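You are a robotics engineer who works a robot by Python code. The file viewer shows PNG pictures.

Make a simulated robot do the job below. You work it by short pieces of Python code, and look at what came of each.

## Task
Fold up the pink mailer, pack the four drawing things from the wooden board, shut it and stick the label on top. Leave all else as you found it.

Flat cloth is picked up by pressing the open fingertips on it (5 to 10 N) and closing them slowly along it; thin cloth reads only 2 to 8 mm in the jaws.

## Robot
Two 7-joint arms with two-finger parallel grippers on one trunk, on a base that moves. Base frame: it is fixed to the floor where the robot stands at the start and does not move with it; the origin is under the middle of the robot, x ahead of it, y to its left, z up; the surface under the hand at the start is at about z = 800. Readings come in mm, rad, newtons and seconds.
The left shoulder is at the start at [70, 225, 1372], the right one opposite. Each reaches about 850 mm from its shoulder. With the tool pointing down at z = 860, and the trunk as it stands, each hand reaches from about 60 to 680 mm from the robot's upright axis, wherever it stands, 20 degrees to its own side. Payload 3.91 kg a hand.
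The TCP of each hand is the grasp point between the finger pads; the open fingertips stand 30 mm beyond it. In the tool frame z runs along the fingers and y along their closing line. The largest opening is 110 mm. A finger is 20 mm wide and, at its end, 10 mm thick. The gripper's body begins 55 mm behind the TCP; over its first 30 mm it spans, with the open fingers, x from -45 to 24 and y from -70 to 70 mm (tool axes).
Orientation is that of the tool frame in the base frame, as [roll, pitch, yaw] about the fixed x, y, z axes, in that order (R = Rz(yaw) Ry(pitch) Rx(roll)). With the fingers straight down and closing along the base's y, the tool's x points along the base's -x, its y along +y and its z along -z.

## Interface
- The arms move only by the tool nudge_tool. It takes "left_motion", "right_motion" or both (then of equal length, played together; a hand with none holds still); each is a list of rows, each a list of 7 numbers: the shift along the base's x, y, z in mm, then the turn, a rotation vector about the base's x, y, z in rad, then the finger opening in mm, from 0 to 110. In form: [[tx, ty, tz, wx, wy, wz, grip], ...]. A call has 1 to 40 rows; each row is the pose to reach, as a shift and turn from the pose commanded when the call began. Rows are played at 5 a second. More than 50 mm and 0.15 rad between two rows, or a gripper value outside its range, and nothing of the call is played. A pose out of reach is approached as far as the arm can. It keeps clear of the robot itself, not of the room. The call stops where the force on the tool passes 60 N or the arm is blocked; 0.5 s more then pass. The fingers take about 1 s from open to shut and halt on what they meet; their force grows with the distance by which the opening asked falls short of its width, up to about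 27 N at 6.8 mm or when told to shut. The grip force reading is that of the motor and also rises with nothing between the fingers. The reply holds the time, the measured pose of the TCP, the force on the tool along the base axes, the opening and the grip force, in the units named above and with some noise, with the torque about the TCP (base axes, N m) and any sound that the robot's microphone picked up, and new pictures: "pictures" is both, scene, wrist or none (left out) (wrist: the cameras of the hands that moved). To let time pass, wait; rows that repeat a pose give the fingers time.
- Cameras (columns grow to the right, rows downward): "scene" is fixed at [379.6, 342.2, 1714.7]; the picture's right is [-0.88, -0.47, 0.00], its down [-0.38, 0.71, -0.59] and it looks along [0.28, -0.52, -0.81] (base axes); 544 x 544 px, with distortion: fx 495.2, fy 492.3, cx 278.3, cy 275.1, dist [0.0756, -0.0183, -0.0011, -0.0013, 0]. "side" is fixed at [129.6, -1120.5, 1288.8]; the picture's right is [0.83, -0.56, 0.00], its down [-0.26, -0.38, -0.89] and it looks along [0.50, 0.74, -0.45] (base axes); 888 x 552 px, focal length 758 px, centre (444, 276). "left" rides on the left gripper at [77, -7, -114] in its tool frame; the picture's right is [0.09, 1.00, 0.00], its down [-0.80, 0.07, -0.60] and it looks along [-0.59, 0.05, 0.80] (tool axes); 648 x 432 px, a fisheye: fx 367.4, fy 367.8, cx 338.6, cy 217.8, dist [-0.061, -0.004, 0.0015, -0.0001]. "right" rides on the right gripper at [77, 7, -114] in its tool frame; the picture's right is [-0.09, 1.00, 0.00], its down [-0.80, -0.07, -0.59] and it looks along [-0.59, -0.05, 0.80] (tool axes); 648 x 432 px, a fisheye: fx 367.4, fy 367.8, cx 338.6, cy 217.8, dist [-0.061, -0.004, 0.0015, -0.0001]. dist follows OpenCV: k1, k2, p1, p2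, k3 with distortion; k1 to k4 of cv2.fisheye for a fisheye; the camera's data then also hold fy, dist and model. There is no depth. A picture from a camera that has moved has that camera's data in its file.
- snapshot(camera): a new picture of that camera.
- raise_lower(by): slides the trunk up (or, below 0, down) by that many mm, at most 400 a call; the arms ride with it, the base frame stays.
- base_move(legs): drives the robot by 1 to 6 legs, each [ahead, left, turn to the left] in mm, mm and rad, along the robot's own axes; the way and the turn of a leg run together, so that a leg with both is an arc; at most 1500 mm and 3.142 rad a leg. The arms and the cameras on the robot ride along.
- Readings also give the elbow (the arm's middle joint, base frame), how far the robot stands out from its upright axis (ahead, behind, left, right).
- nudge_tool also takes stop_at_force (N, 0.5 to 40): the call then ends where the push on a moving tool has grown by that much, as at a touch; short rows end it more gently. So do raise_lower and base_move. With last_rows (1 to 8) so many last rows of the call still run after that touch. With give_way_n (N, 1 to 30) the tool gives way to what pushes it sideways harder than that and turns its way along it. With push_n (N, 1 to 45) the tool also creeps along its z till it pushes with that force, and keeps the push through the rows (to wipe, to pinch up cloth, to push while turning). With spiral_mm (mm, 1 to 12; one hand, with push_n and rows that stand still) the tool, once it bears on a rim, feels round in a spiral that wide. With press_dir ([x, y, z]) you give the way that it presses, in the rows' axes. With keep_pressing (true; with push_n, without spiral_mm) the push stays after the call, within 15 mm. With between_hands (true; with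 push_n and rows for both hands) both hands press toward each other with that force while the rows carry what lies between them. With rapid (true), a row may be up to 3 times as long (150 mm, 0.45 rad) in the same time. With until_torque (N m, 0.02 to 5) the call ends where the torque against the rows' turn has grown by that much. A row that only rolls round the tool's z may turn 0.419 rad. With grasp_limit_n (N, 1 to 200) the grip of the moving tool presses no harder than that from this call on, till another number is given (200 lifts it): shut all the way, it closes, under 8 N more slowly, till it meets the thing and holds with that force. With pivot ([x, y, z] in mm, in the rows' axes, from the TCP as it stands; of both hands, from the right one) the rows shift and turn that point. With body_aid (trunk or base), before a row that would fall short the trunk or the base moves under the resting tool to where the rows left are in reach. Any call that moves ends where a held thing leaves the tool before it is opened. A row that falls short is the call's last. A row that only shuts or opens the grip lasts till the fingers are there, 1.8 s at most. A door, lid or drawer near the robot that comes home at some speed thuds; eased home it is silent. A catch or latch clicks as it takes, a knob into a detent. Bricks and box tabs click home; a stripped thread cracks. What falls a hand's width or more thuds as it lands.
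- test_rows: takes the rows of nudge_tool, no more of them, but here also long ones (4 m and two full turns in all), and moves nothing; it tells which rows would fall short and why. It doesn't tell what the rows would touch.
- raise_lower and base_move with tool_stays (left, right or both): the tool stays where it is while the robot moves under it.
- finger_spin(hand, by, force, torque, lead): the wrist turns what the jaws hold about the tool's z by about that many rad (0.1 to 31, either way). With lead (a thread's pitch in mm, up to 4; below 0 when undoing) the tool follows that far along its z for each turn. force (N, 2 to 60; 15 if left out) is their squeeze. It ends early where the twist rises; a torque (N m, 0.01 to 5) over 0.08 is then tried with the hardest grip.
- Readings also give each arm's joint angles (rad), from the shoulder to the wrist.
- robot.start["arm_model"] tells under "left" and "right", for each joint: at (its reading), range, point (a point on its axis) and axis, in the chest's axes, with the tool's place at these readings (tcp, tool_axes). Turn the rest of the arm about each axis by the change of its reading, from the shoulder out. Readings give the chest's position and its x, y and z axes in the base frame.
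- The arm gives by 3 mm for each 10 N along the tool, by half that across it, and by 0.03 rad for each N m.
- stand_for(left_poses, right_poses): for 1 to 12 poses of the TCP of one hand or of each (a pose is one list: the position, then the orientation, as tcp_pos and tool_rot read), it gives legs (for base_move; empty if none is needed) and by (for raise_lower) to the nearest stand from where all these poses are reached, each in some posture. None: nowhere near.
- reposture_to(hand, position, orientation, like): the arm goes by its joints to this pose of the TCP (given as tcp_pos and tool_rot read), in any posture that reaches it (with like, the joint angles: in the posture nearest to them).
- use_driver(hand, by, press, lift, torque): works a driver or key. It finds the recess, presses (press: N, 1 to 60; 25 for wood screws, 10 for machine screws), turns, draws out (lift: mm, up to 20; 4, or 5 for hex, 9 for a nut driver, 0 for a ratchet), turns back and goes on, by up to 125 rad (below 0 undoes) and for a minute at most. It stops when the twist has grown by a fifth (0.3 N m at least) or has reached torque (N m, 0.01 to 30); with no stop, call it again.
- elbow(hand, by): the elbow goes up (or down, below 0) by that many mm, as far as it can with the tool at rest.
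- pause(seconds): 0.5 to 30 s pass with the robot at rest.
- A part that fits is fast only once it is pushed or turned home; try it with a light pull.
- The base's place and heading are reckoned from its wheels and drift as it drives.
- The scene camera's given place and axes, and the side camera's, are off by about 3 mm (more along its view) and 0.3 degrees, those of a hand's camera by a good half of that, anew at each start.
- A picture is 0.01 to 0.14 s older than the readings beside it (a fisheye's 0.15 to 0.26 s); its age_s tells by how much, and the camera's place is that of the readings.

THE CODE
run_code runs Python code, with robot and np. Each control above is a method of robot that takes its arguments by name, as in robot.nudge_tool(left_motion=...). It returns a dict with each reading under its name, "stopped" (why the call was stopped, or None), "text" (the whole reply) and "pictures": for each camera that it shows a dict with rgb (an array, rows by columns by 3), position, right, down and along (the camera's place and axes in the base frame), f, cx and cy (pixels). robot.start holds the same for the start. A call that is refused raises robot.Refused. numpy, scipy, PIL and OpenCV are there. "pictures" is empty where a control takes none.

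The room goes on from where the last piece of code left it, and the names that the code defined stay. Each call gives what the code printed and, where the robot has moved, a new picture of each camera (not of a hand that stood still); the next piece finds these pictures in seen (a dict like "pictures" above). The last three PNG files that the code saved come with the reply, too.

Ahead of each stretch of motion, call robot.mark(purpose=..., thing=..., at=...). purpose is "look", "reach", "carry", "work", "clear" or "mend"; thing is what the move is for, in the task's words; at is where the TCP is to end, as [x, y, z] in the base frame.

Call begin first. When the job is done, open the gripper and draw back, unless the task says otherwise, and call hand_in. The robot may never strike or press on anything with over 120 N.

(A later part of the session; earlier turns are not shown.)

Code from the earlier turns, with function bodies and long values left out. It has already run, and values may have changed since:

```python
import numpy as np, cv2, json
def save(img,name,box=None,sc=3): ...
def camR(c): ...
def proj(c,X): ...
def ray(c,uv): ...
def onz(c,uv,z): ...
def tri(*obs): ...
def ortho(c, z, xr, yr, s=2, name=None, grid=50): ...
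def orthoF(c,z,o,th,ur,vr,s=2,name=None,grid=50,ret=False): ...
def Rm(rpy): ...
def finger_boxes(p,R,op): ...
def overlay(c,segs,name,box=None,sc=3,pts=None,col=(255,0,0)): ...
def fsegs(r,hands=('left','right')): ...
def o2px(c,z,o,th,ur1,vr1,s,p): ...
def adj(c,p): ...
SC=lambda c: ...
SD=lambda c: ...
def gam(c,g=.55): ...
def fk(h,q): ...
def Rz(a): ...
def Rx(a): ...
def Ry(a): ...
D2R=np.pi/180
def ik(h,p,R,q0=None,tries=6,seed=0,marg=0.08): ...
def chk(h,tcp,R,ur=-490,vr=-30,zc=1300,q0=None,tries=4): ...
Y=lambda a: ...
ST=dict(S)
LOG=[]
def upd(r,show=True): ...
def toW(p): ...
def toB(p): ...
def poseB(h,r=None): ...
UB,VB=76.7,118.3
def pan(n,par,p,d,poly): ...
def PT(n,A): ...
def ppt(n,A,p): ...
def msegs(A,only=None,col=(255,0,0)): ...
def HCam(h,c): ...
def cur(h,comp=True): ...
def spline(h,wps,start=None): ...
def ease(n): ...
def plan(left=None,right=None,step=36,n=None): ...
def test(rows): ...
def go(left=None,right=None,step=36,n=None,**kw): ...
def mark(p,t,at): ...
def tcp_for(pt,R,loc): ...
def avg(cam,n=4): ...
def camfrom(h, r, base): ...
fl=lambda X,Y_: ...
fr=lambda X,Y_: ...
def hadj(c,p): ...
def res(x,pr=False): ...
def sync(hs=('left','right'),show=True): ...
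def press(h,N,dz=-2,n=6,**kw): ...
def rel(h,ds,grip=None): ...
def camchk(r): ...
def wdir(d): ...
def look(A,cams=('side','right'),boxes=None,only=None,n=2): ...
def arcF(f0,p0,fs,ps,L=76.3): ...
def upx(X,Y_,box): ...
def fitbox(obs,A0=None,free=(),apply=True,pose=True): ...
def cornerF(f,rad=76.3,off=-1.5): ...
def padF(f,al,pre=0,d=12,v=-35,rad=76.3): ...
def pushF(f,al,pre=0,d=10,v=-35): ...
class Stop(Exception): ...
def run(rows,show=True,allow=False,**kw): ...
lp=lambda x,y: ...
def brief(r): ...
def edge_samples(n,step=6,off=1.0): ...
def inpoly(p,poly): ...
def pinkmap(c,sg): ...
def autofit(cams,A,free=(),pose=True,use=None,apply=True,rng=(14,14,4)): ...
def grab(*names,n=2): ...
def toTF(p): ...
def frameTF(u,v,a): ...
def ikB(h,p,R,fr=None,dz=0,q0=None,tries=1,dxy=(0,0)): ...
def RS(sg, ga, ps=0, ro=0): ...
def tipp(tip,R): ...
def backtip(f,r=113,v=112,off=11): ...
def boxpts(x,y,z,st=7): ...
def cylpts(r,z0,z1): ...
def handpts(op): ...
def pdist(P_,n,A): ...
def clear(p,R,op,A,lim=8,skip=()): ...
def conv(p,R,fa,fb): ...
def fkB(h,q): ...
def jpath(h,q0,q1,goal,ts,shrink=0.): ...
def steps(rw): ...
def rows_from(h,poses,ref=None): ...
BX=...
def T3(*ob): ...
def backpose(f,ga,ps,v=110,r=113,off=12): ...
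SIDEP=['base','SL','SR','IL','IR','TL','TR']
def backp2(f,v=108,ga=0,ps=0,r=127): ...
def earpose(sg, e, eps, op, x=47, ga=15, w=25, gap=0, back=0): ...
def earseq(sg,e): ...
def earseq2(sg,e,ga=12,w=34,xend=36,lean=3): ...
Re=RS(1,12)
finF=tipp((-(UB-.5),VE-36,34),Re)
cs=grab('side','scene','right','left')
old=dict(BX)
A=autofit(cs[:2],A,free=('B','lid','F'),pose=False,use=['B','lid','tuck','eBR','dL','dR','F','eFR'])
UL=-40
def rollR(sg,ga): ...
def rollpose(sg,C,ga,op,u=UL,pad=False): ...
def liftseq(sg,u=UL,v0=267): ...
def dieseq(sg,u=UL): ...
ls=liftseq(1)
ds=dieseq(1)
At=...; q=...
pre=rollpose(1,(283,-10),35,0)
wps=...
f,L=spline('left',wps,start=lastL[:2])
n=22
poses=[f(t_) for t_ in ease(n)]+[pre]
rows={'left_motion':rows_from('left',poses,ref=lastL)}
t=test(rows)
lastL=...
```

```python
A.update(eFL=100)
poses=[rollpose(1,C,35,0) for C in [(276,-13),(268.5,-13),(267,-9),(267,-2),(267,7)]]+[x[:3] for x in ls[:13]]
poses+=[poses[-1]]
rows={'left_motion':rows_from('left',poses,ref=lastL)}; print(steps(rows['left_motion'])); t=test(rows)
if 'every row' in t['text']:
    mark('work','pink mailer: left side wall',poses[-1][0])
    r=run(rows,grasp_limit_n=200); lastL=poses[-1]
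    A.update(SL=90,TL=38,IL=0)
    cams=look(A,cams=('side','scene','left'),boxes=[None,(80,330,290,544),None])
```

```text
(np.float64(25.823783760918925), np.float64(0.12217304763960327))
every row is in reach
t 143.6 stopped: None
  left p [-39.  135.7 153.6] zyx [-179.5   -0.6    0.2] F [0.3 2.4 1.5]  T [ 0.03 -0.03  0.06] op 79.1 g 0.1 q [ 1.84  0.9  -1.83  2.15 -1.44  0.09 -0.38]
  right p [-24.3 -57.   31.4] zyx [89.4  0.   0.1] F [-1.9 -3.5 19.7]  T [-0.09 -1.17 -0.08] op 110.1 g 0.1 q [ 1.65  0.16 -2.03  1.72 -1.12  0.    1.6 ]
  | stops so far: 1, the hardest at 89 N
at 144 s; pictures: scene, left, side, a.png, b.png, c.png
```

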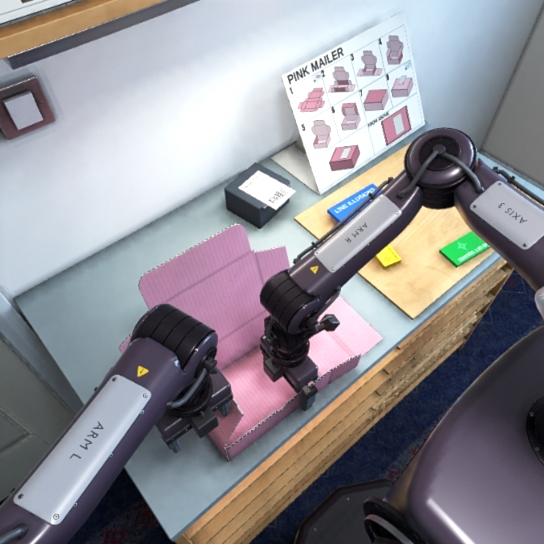

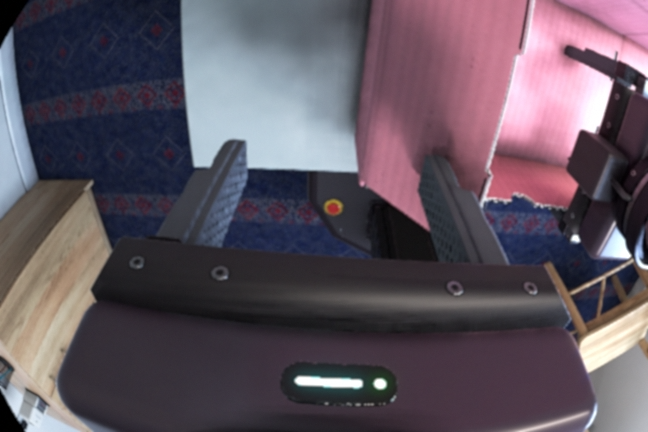

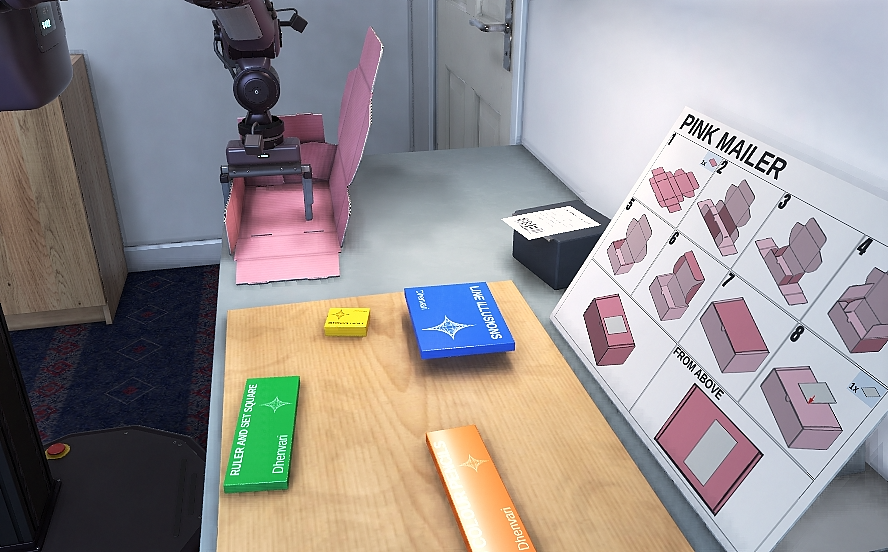

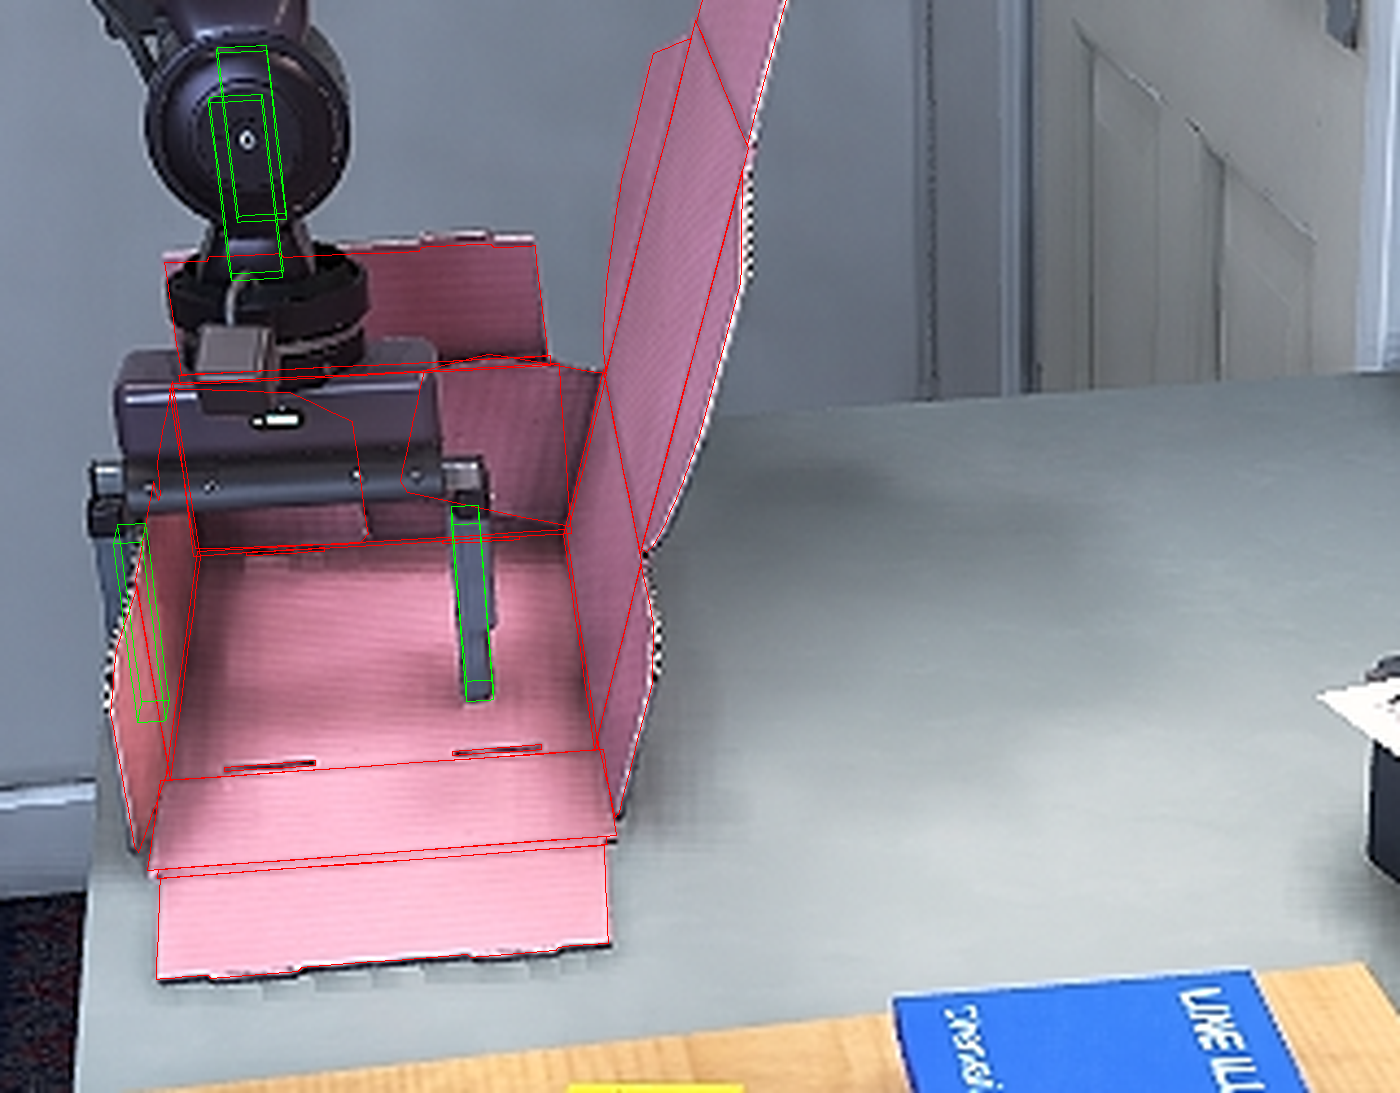

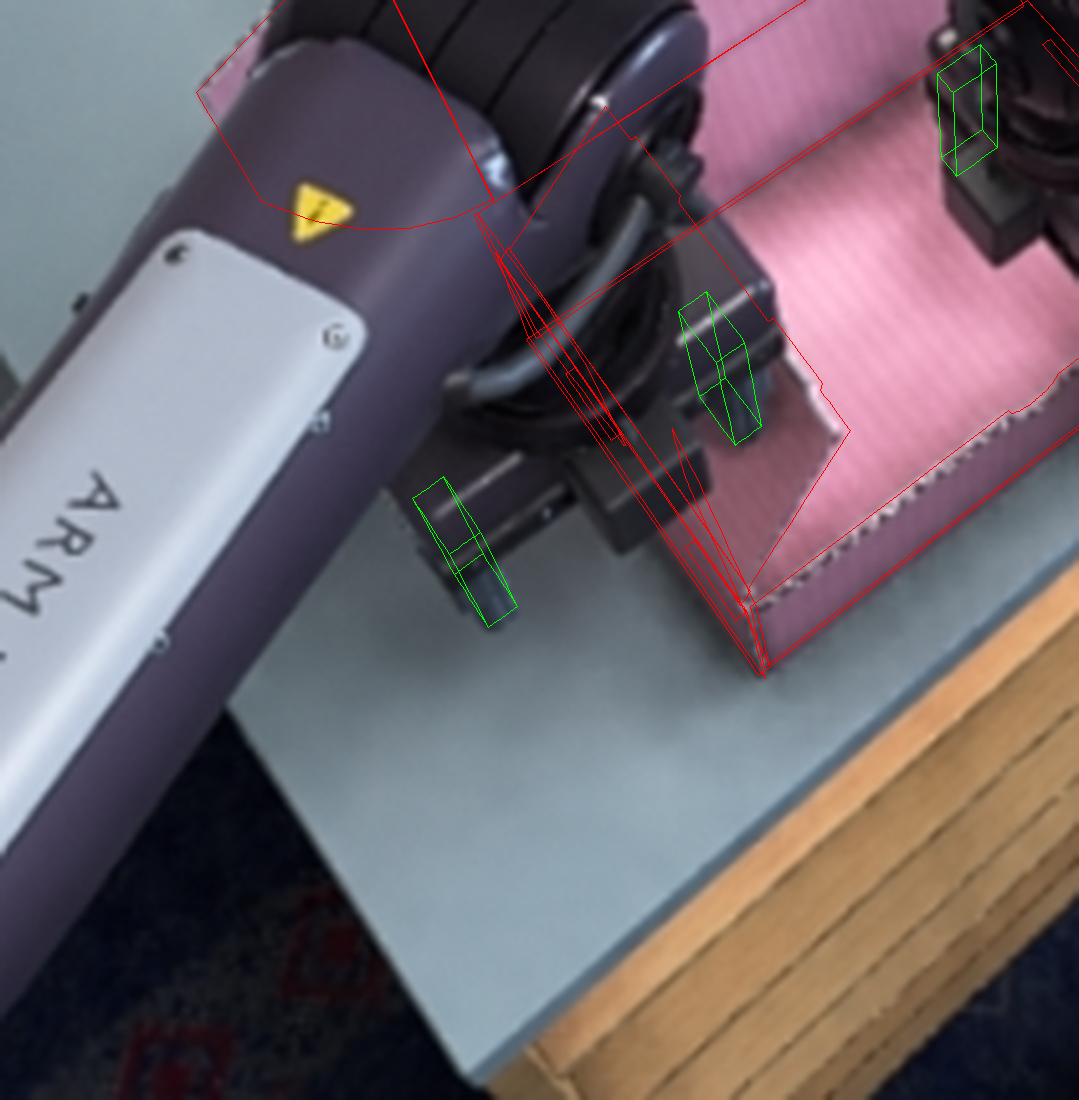

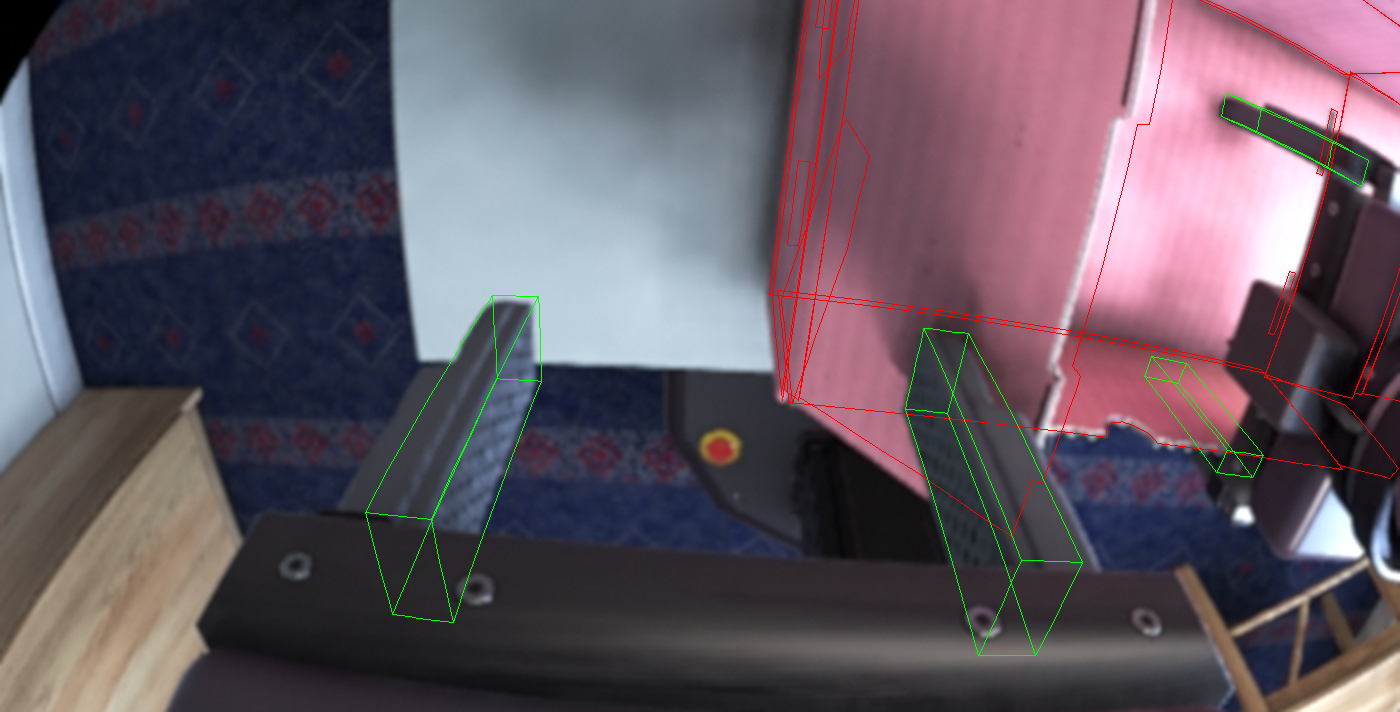

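```python
poses=[x[:3] for x in ls[13:]]
d0=ds[0]
# keep the fingers wide until the outer one is beside the wall
poses+=[rollpose(1,(58,64),90,74,pad=True),rollpose(1,(62,53),90,64,pad=True)]
poses+=[poses[-1]]
for p,R,g in poses: print(p.round(1),g)
rows={'left_motion':rows_from('left',poses,ref=lastL)}; print(steps(rows['left_motion'])); t=test(rows)
if 'every row' in t['text']:
    mark('work','pink mailer: left inner wall',poses[-1][0])
    r=run(rows); lastL=poses[-1]
    A.update(SL=90,TL=90,IL=23,B=86)
    cams=look(A,cams=('side','scene','left'),boxes=[(200,100,380,280),(80,330,290,544),None])
```

```text
[-40.  123.  142.2] 80
[-40.  115.4 130.9] 80
[-40.  110.6 118.2] 80
[-40.  108.9 106.8] 80
[-40.   95.5  94. ] 74
[-40.   94.5  83. ] 64
[-40.   94.5  83. ] 64
(np.float64(18.51327025985319), np.float64(0.0))
every row is in reach
t 145.3 stopped: stopped in row 7 (left hand): the force on the tool passed its limit at 63 N (the readings are from after the stop); the commanded pose is now the measured one
  left p [-33.1 101.3 107.5] zyx [179.8  -0.6  -1.3] F [0.8 4.3 9.1]  T [-0.14 -0.02 -0.04] op 63.2 g 0.1 q [ 1.87  0.75 -2.04  2.1  -1.21  0.05 -0.31]
  right p [-19.8 -58.8  30.1] zyx [89.1 -1.   0.2] F [0.3 0.  3.6]  T [ 0.02 -0.23  0.03] op 110.2 g 0.1 q [ 1.64  0.17 -2.03  1.72 -1.12 -0.01  1.61]
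  | stops so far: 2, the hardest at 89 N
  | stopped in row 7 (left hand): the force on the tool passed its limit at 63 N (the readings are from after the stop); the commanded pose is now the measured one
Traceback (most recent call last):
  File "code75", line 11, in <module>
    r=run(rows); lastL=poses[-1]
  File "code31", line 9, in run
    raise Stop(r['stopped'])
Stop: stopped in row 7 (left hand): the force on the tool passed its limit at 63 N (the readings are from after the stop); the commanded pose is now the measured one
at 146 s; hardest force stop 63 N; pictures: scene, right, left, side
```

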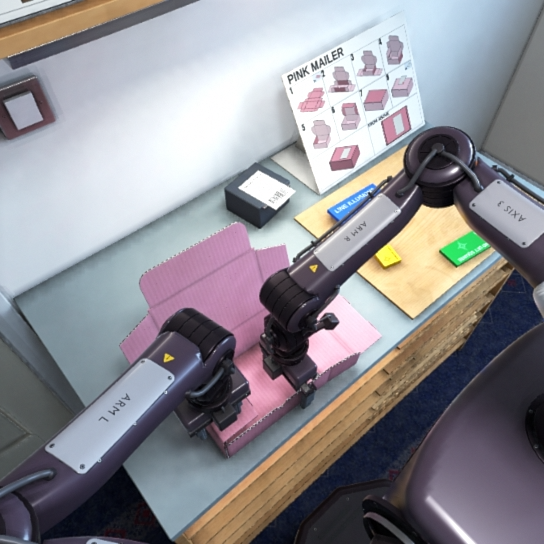

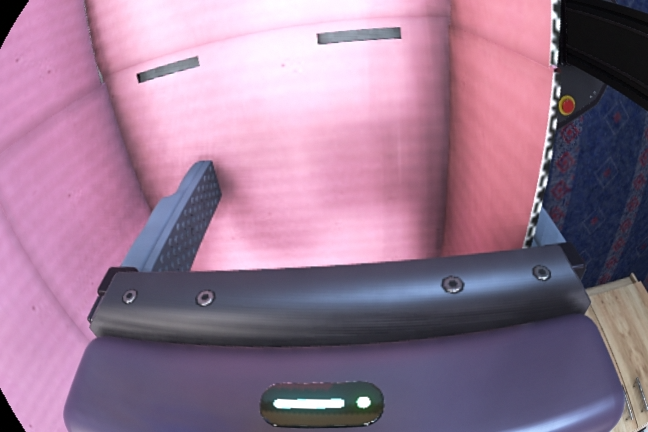

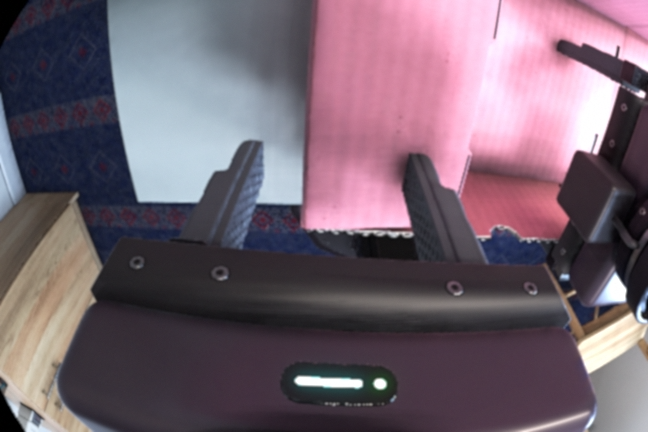

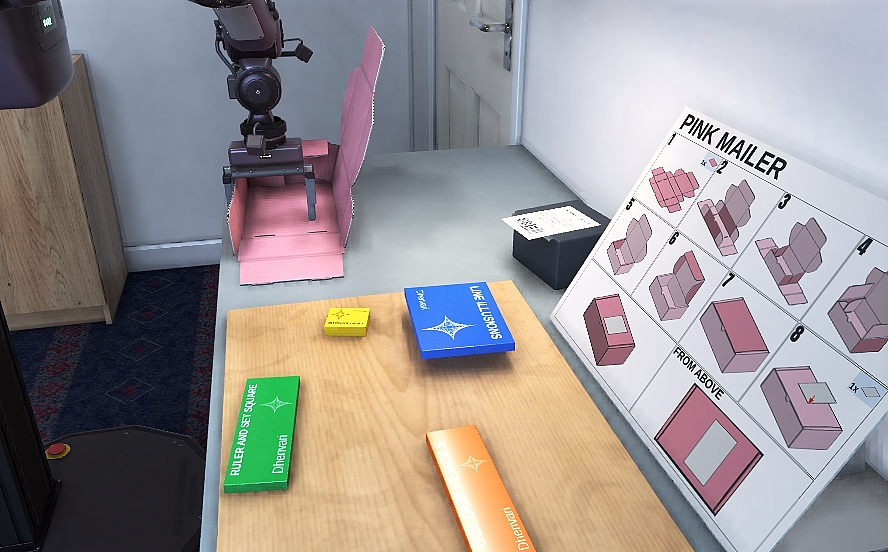

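```python
print(LOG[-1]['robot x, y, heading'],LOG[-2]['robot x, y, heading'],LOG[-1]['chest position'],LOG[-2]['chest position'])
cs=grab('side','scene','right','left',n=4)
old=dict(BX); old['c']=BX['c'].copy()
A.update(SL=90,TL=88,IL=0)
A=autofit(cs[:2],A,pose=True,use=['base','SR','IR','TR'])
A=autofit(cs[:2],A,free=('B','lid','F'),pose=False,use=['B','lid','tuck','eBR','dL','dR','F','eFR'])
print(poseB('left')[0],poseB('right')[0])
save(cs[0]['rgb'],'a.png',(215,120,365,250),8)
overlay(cs[3],msegs(A)+fsegs(ST),'b.png',(280,0,600,270),4,col=(0,255,0))
save(cs[3]['rgb'],'c.png',(280,120,600,270),4.4)
```

```text
[176.2, 127.2, -0.373] [176.0, 127.2, -0.373] [180.4, 129.6, 1210.2] [178.1, 131.1, 1207.8]
autofit shift [ 7.   -3.88 -0.34] {} -90
autofit shift [0. 0. 0.] {'B': 73.3, 'lid': 0.9, 'F': 85.2} -155
[-40.77 104.93 107.47] [-26.49 -55.03  30.07]
at 146 s; pictures: a.png, b.png, c.png
```

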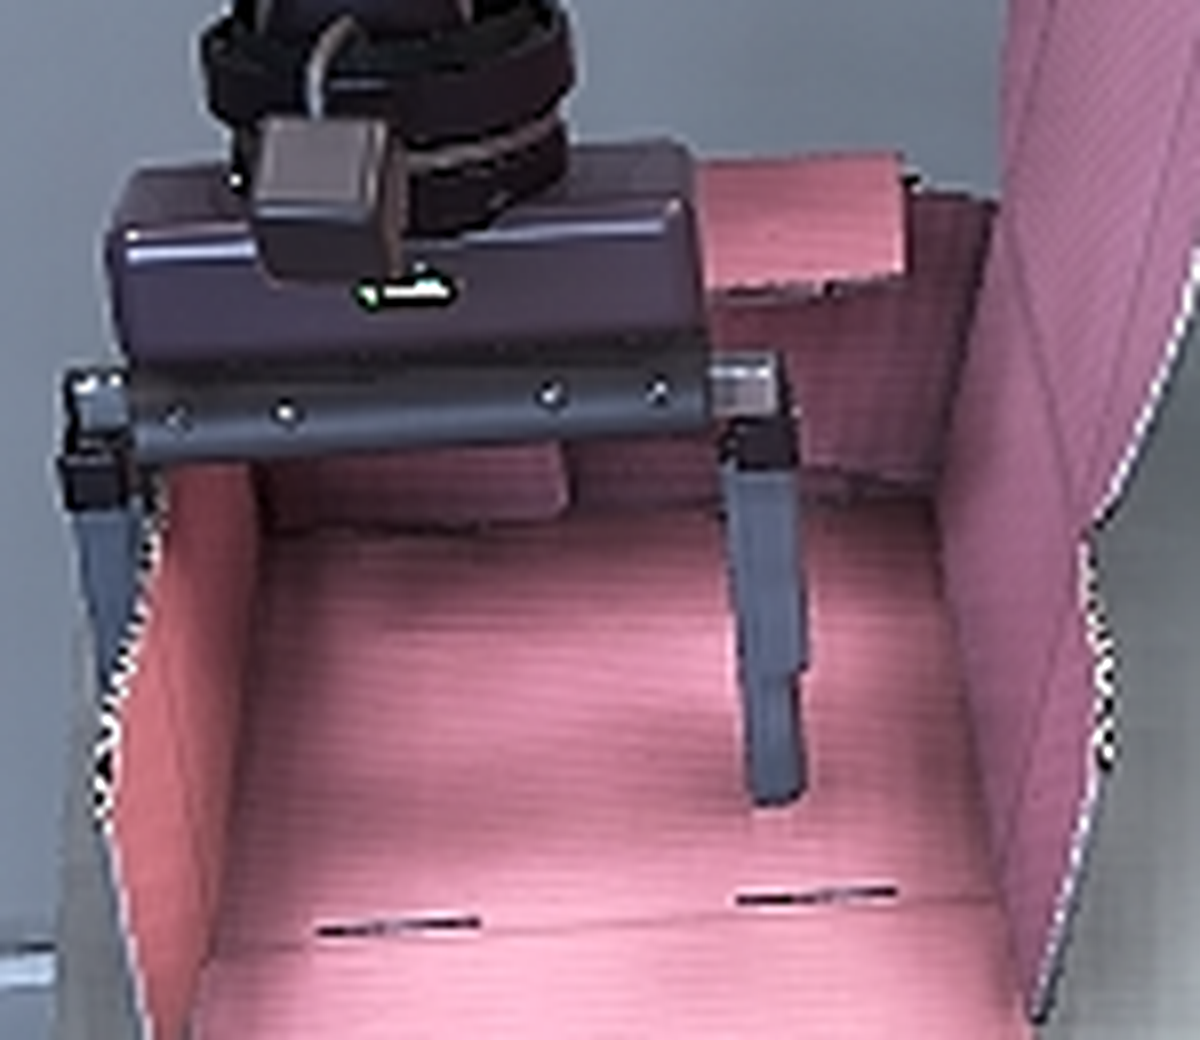

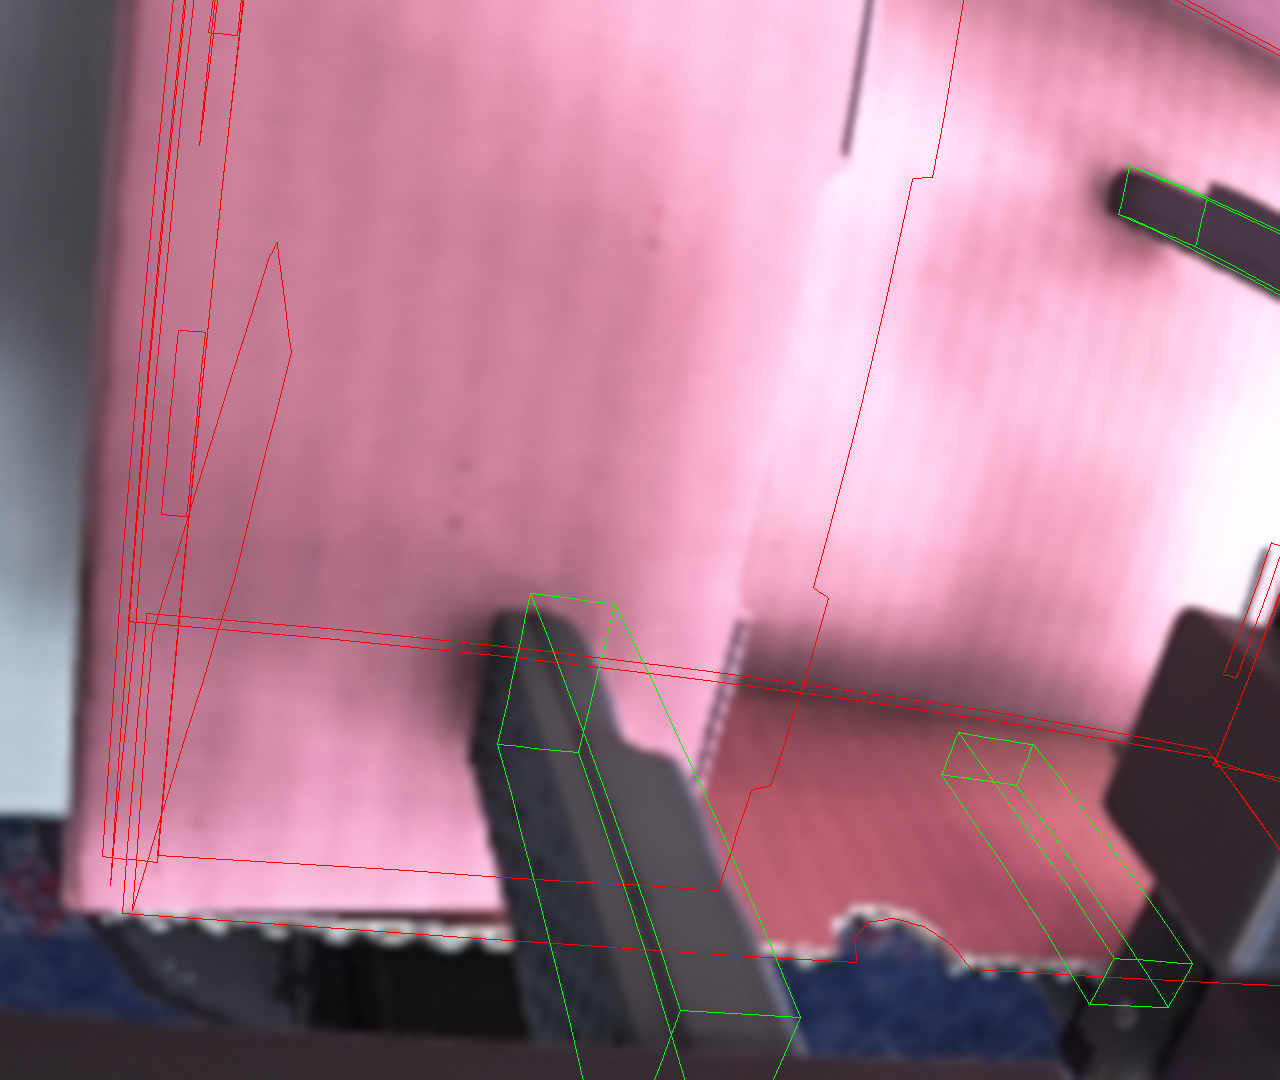

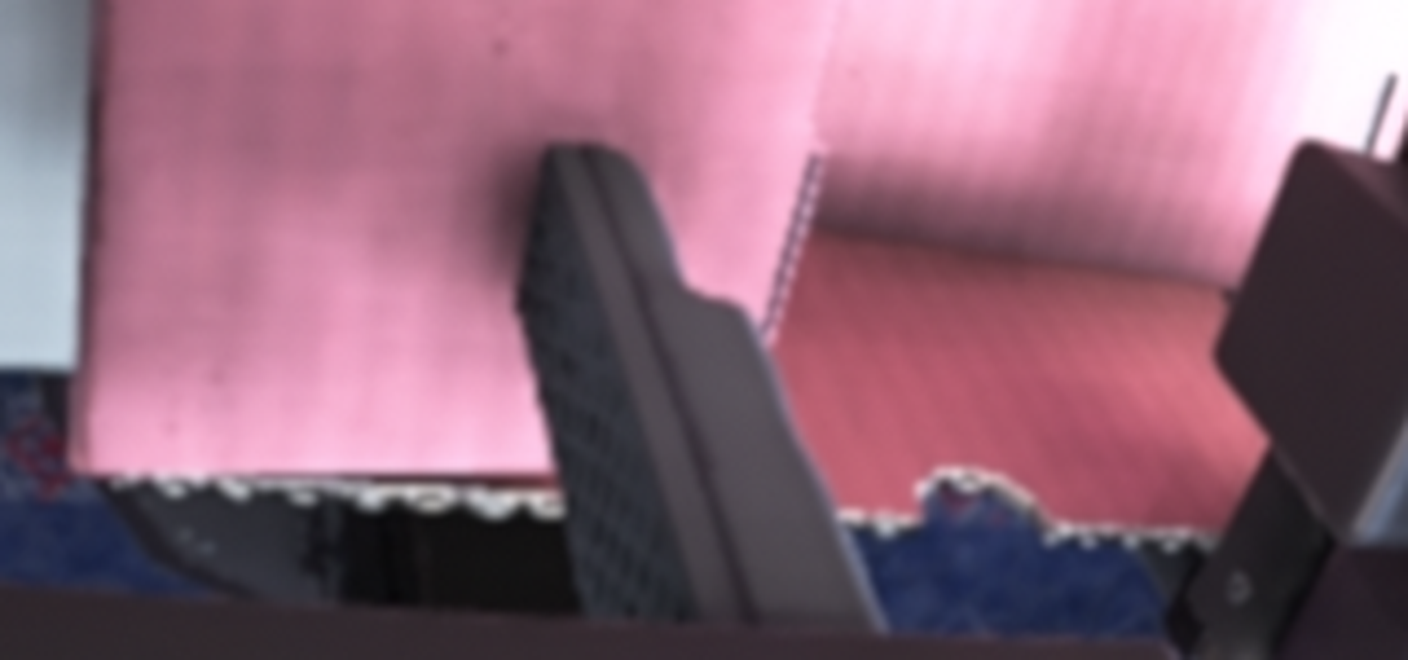

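```python
A1=dict(A); A1.update(SL=90,TL=5,IL=85)
overlay(cs[0],msegs(A1),'a.png',(280,120,360,200),13)
overlay(cs[3],msegs(A1,['SL','TL','IL','F','base'])+fsegs(ST),'b.png',(280,0,600,270),4,col=(0,255,0))
overlay(cs[1],msegs(A1,['SL','TL','IL','F','base']),'c.png',(170,360,290,480),9)
```

```text
at 146 s; pictures: a.png, b.png, c.png
```

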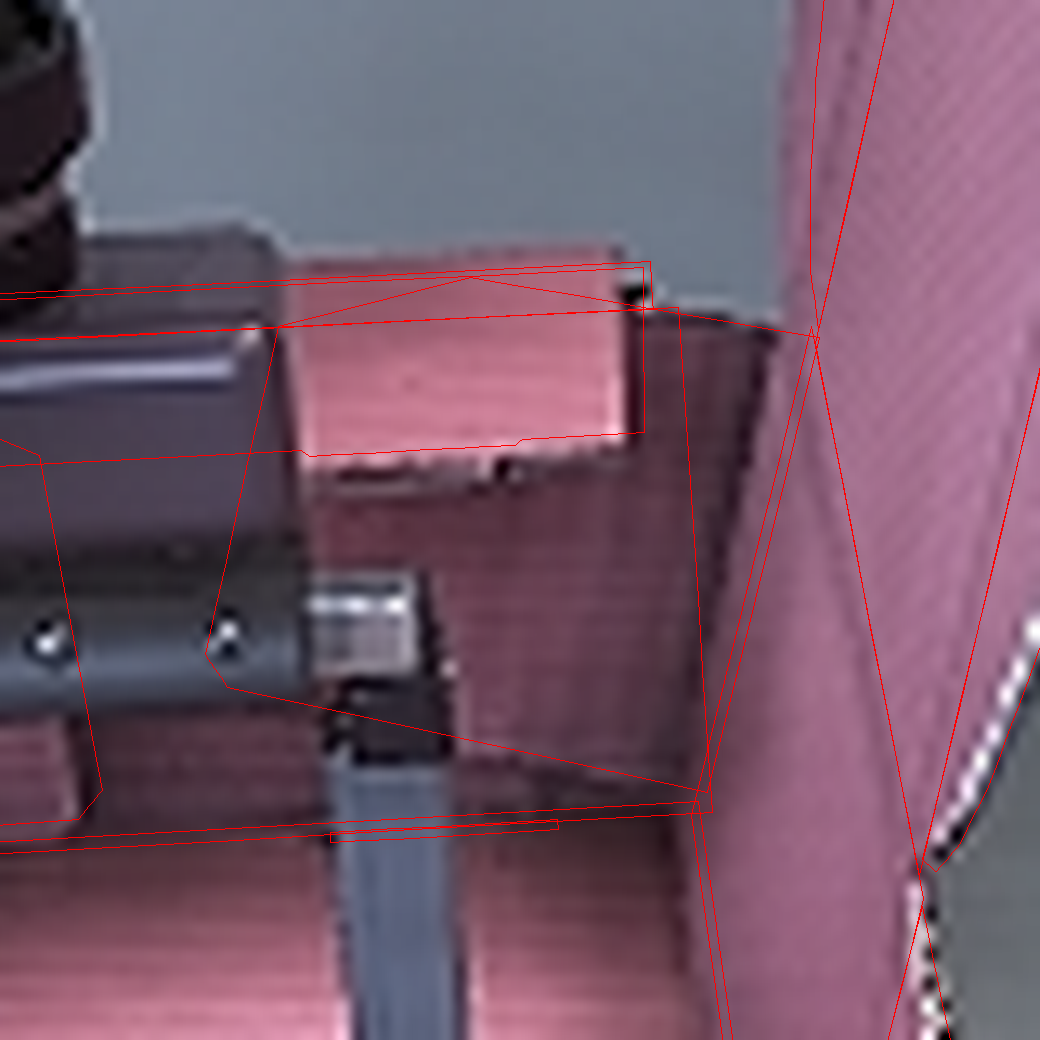

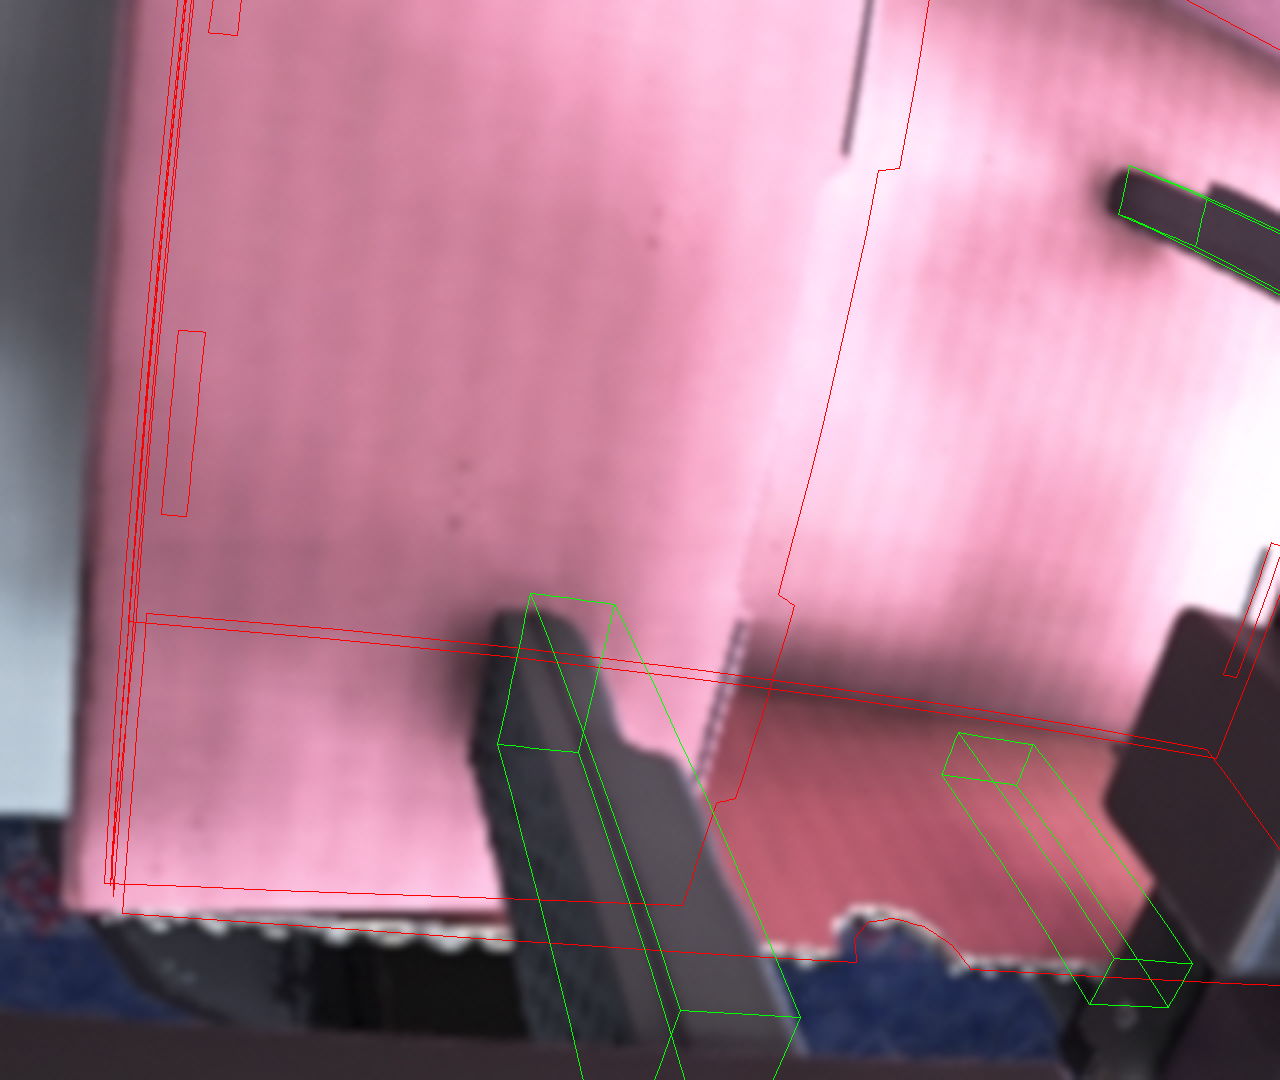

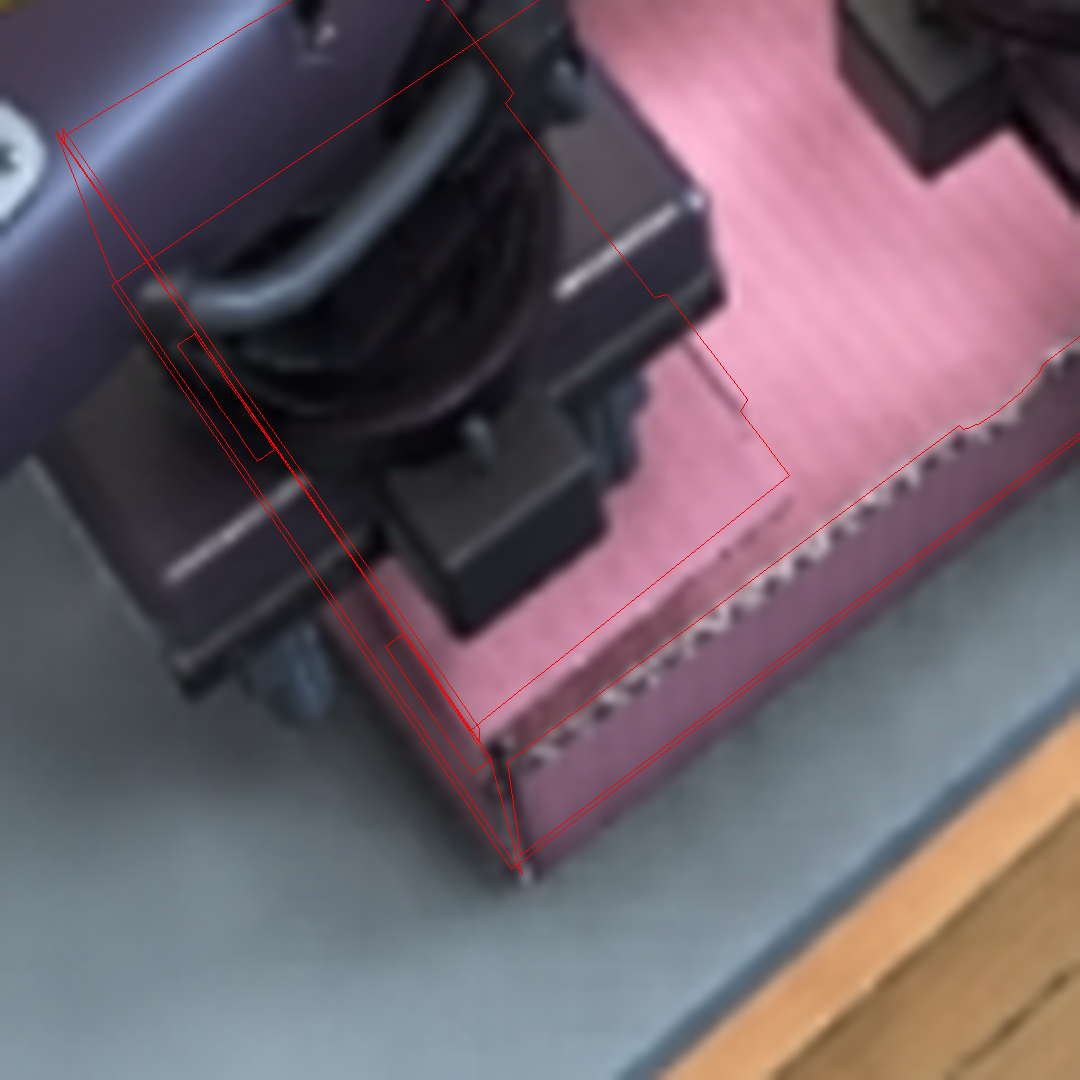

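```python
A.update(SL=90,TL=0,IL=96)
A=autofit(cs[:2],A,free=('B','lid','F'),pose=True,use=['base','SR','IR','TR','B','lid','tuck','eBR','dL','dR','F','eFR'])
print(poseB('left')[0],poseB('right')[0])
cams=look(A,cams=('side','scene','right'),boxes=[(210,100,390,290),(150,280,400,490),None])
```

```text
autofit shift [-1.69  0.55  0.42] {'B': 73.7, 'lid': -0.1, 'F': 85.9} -262
[-38.31 104.67 107.47] [-25.2  -55.39  30.07]
at 146 s; pictures: a.png, b.png, c.png
```

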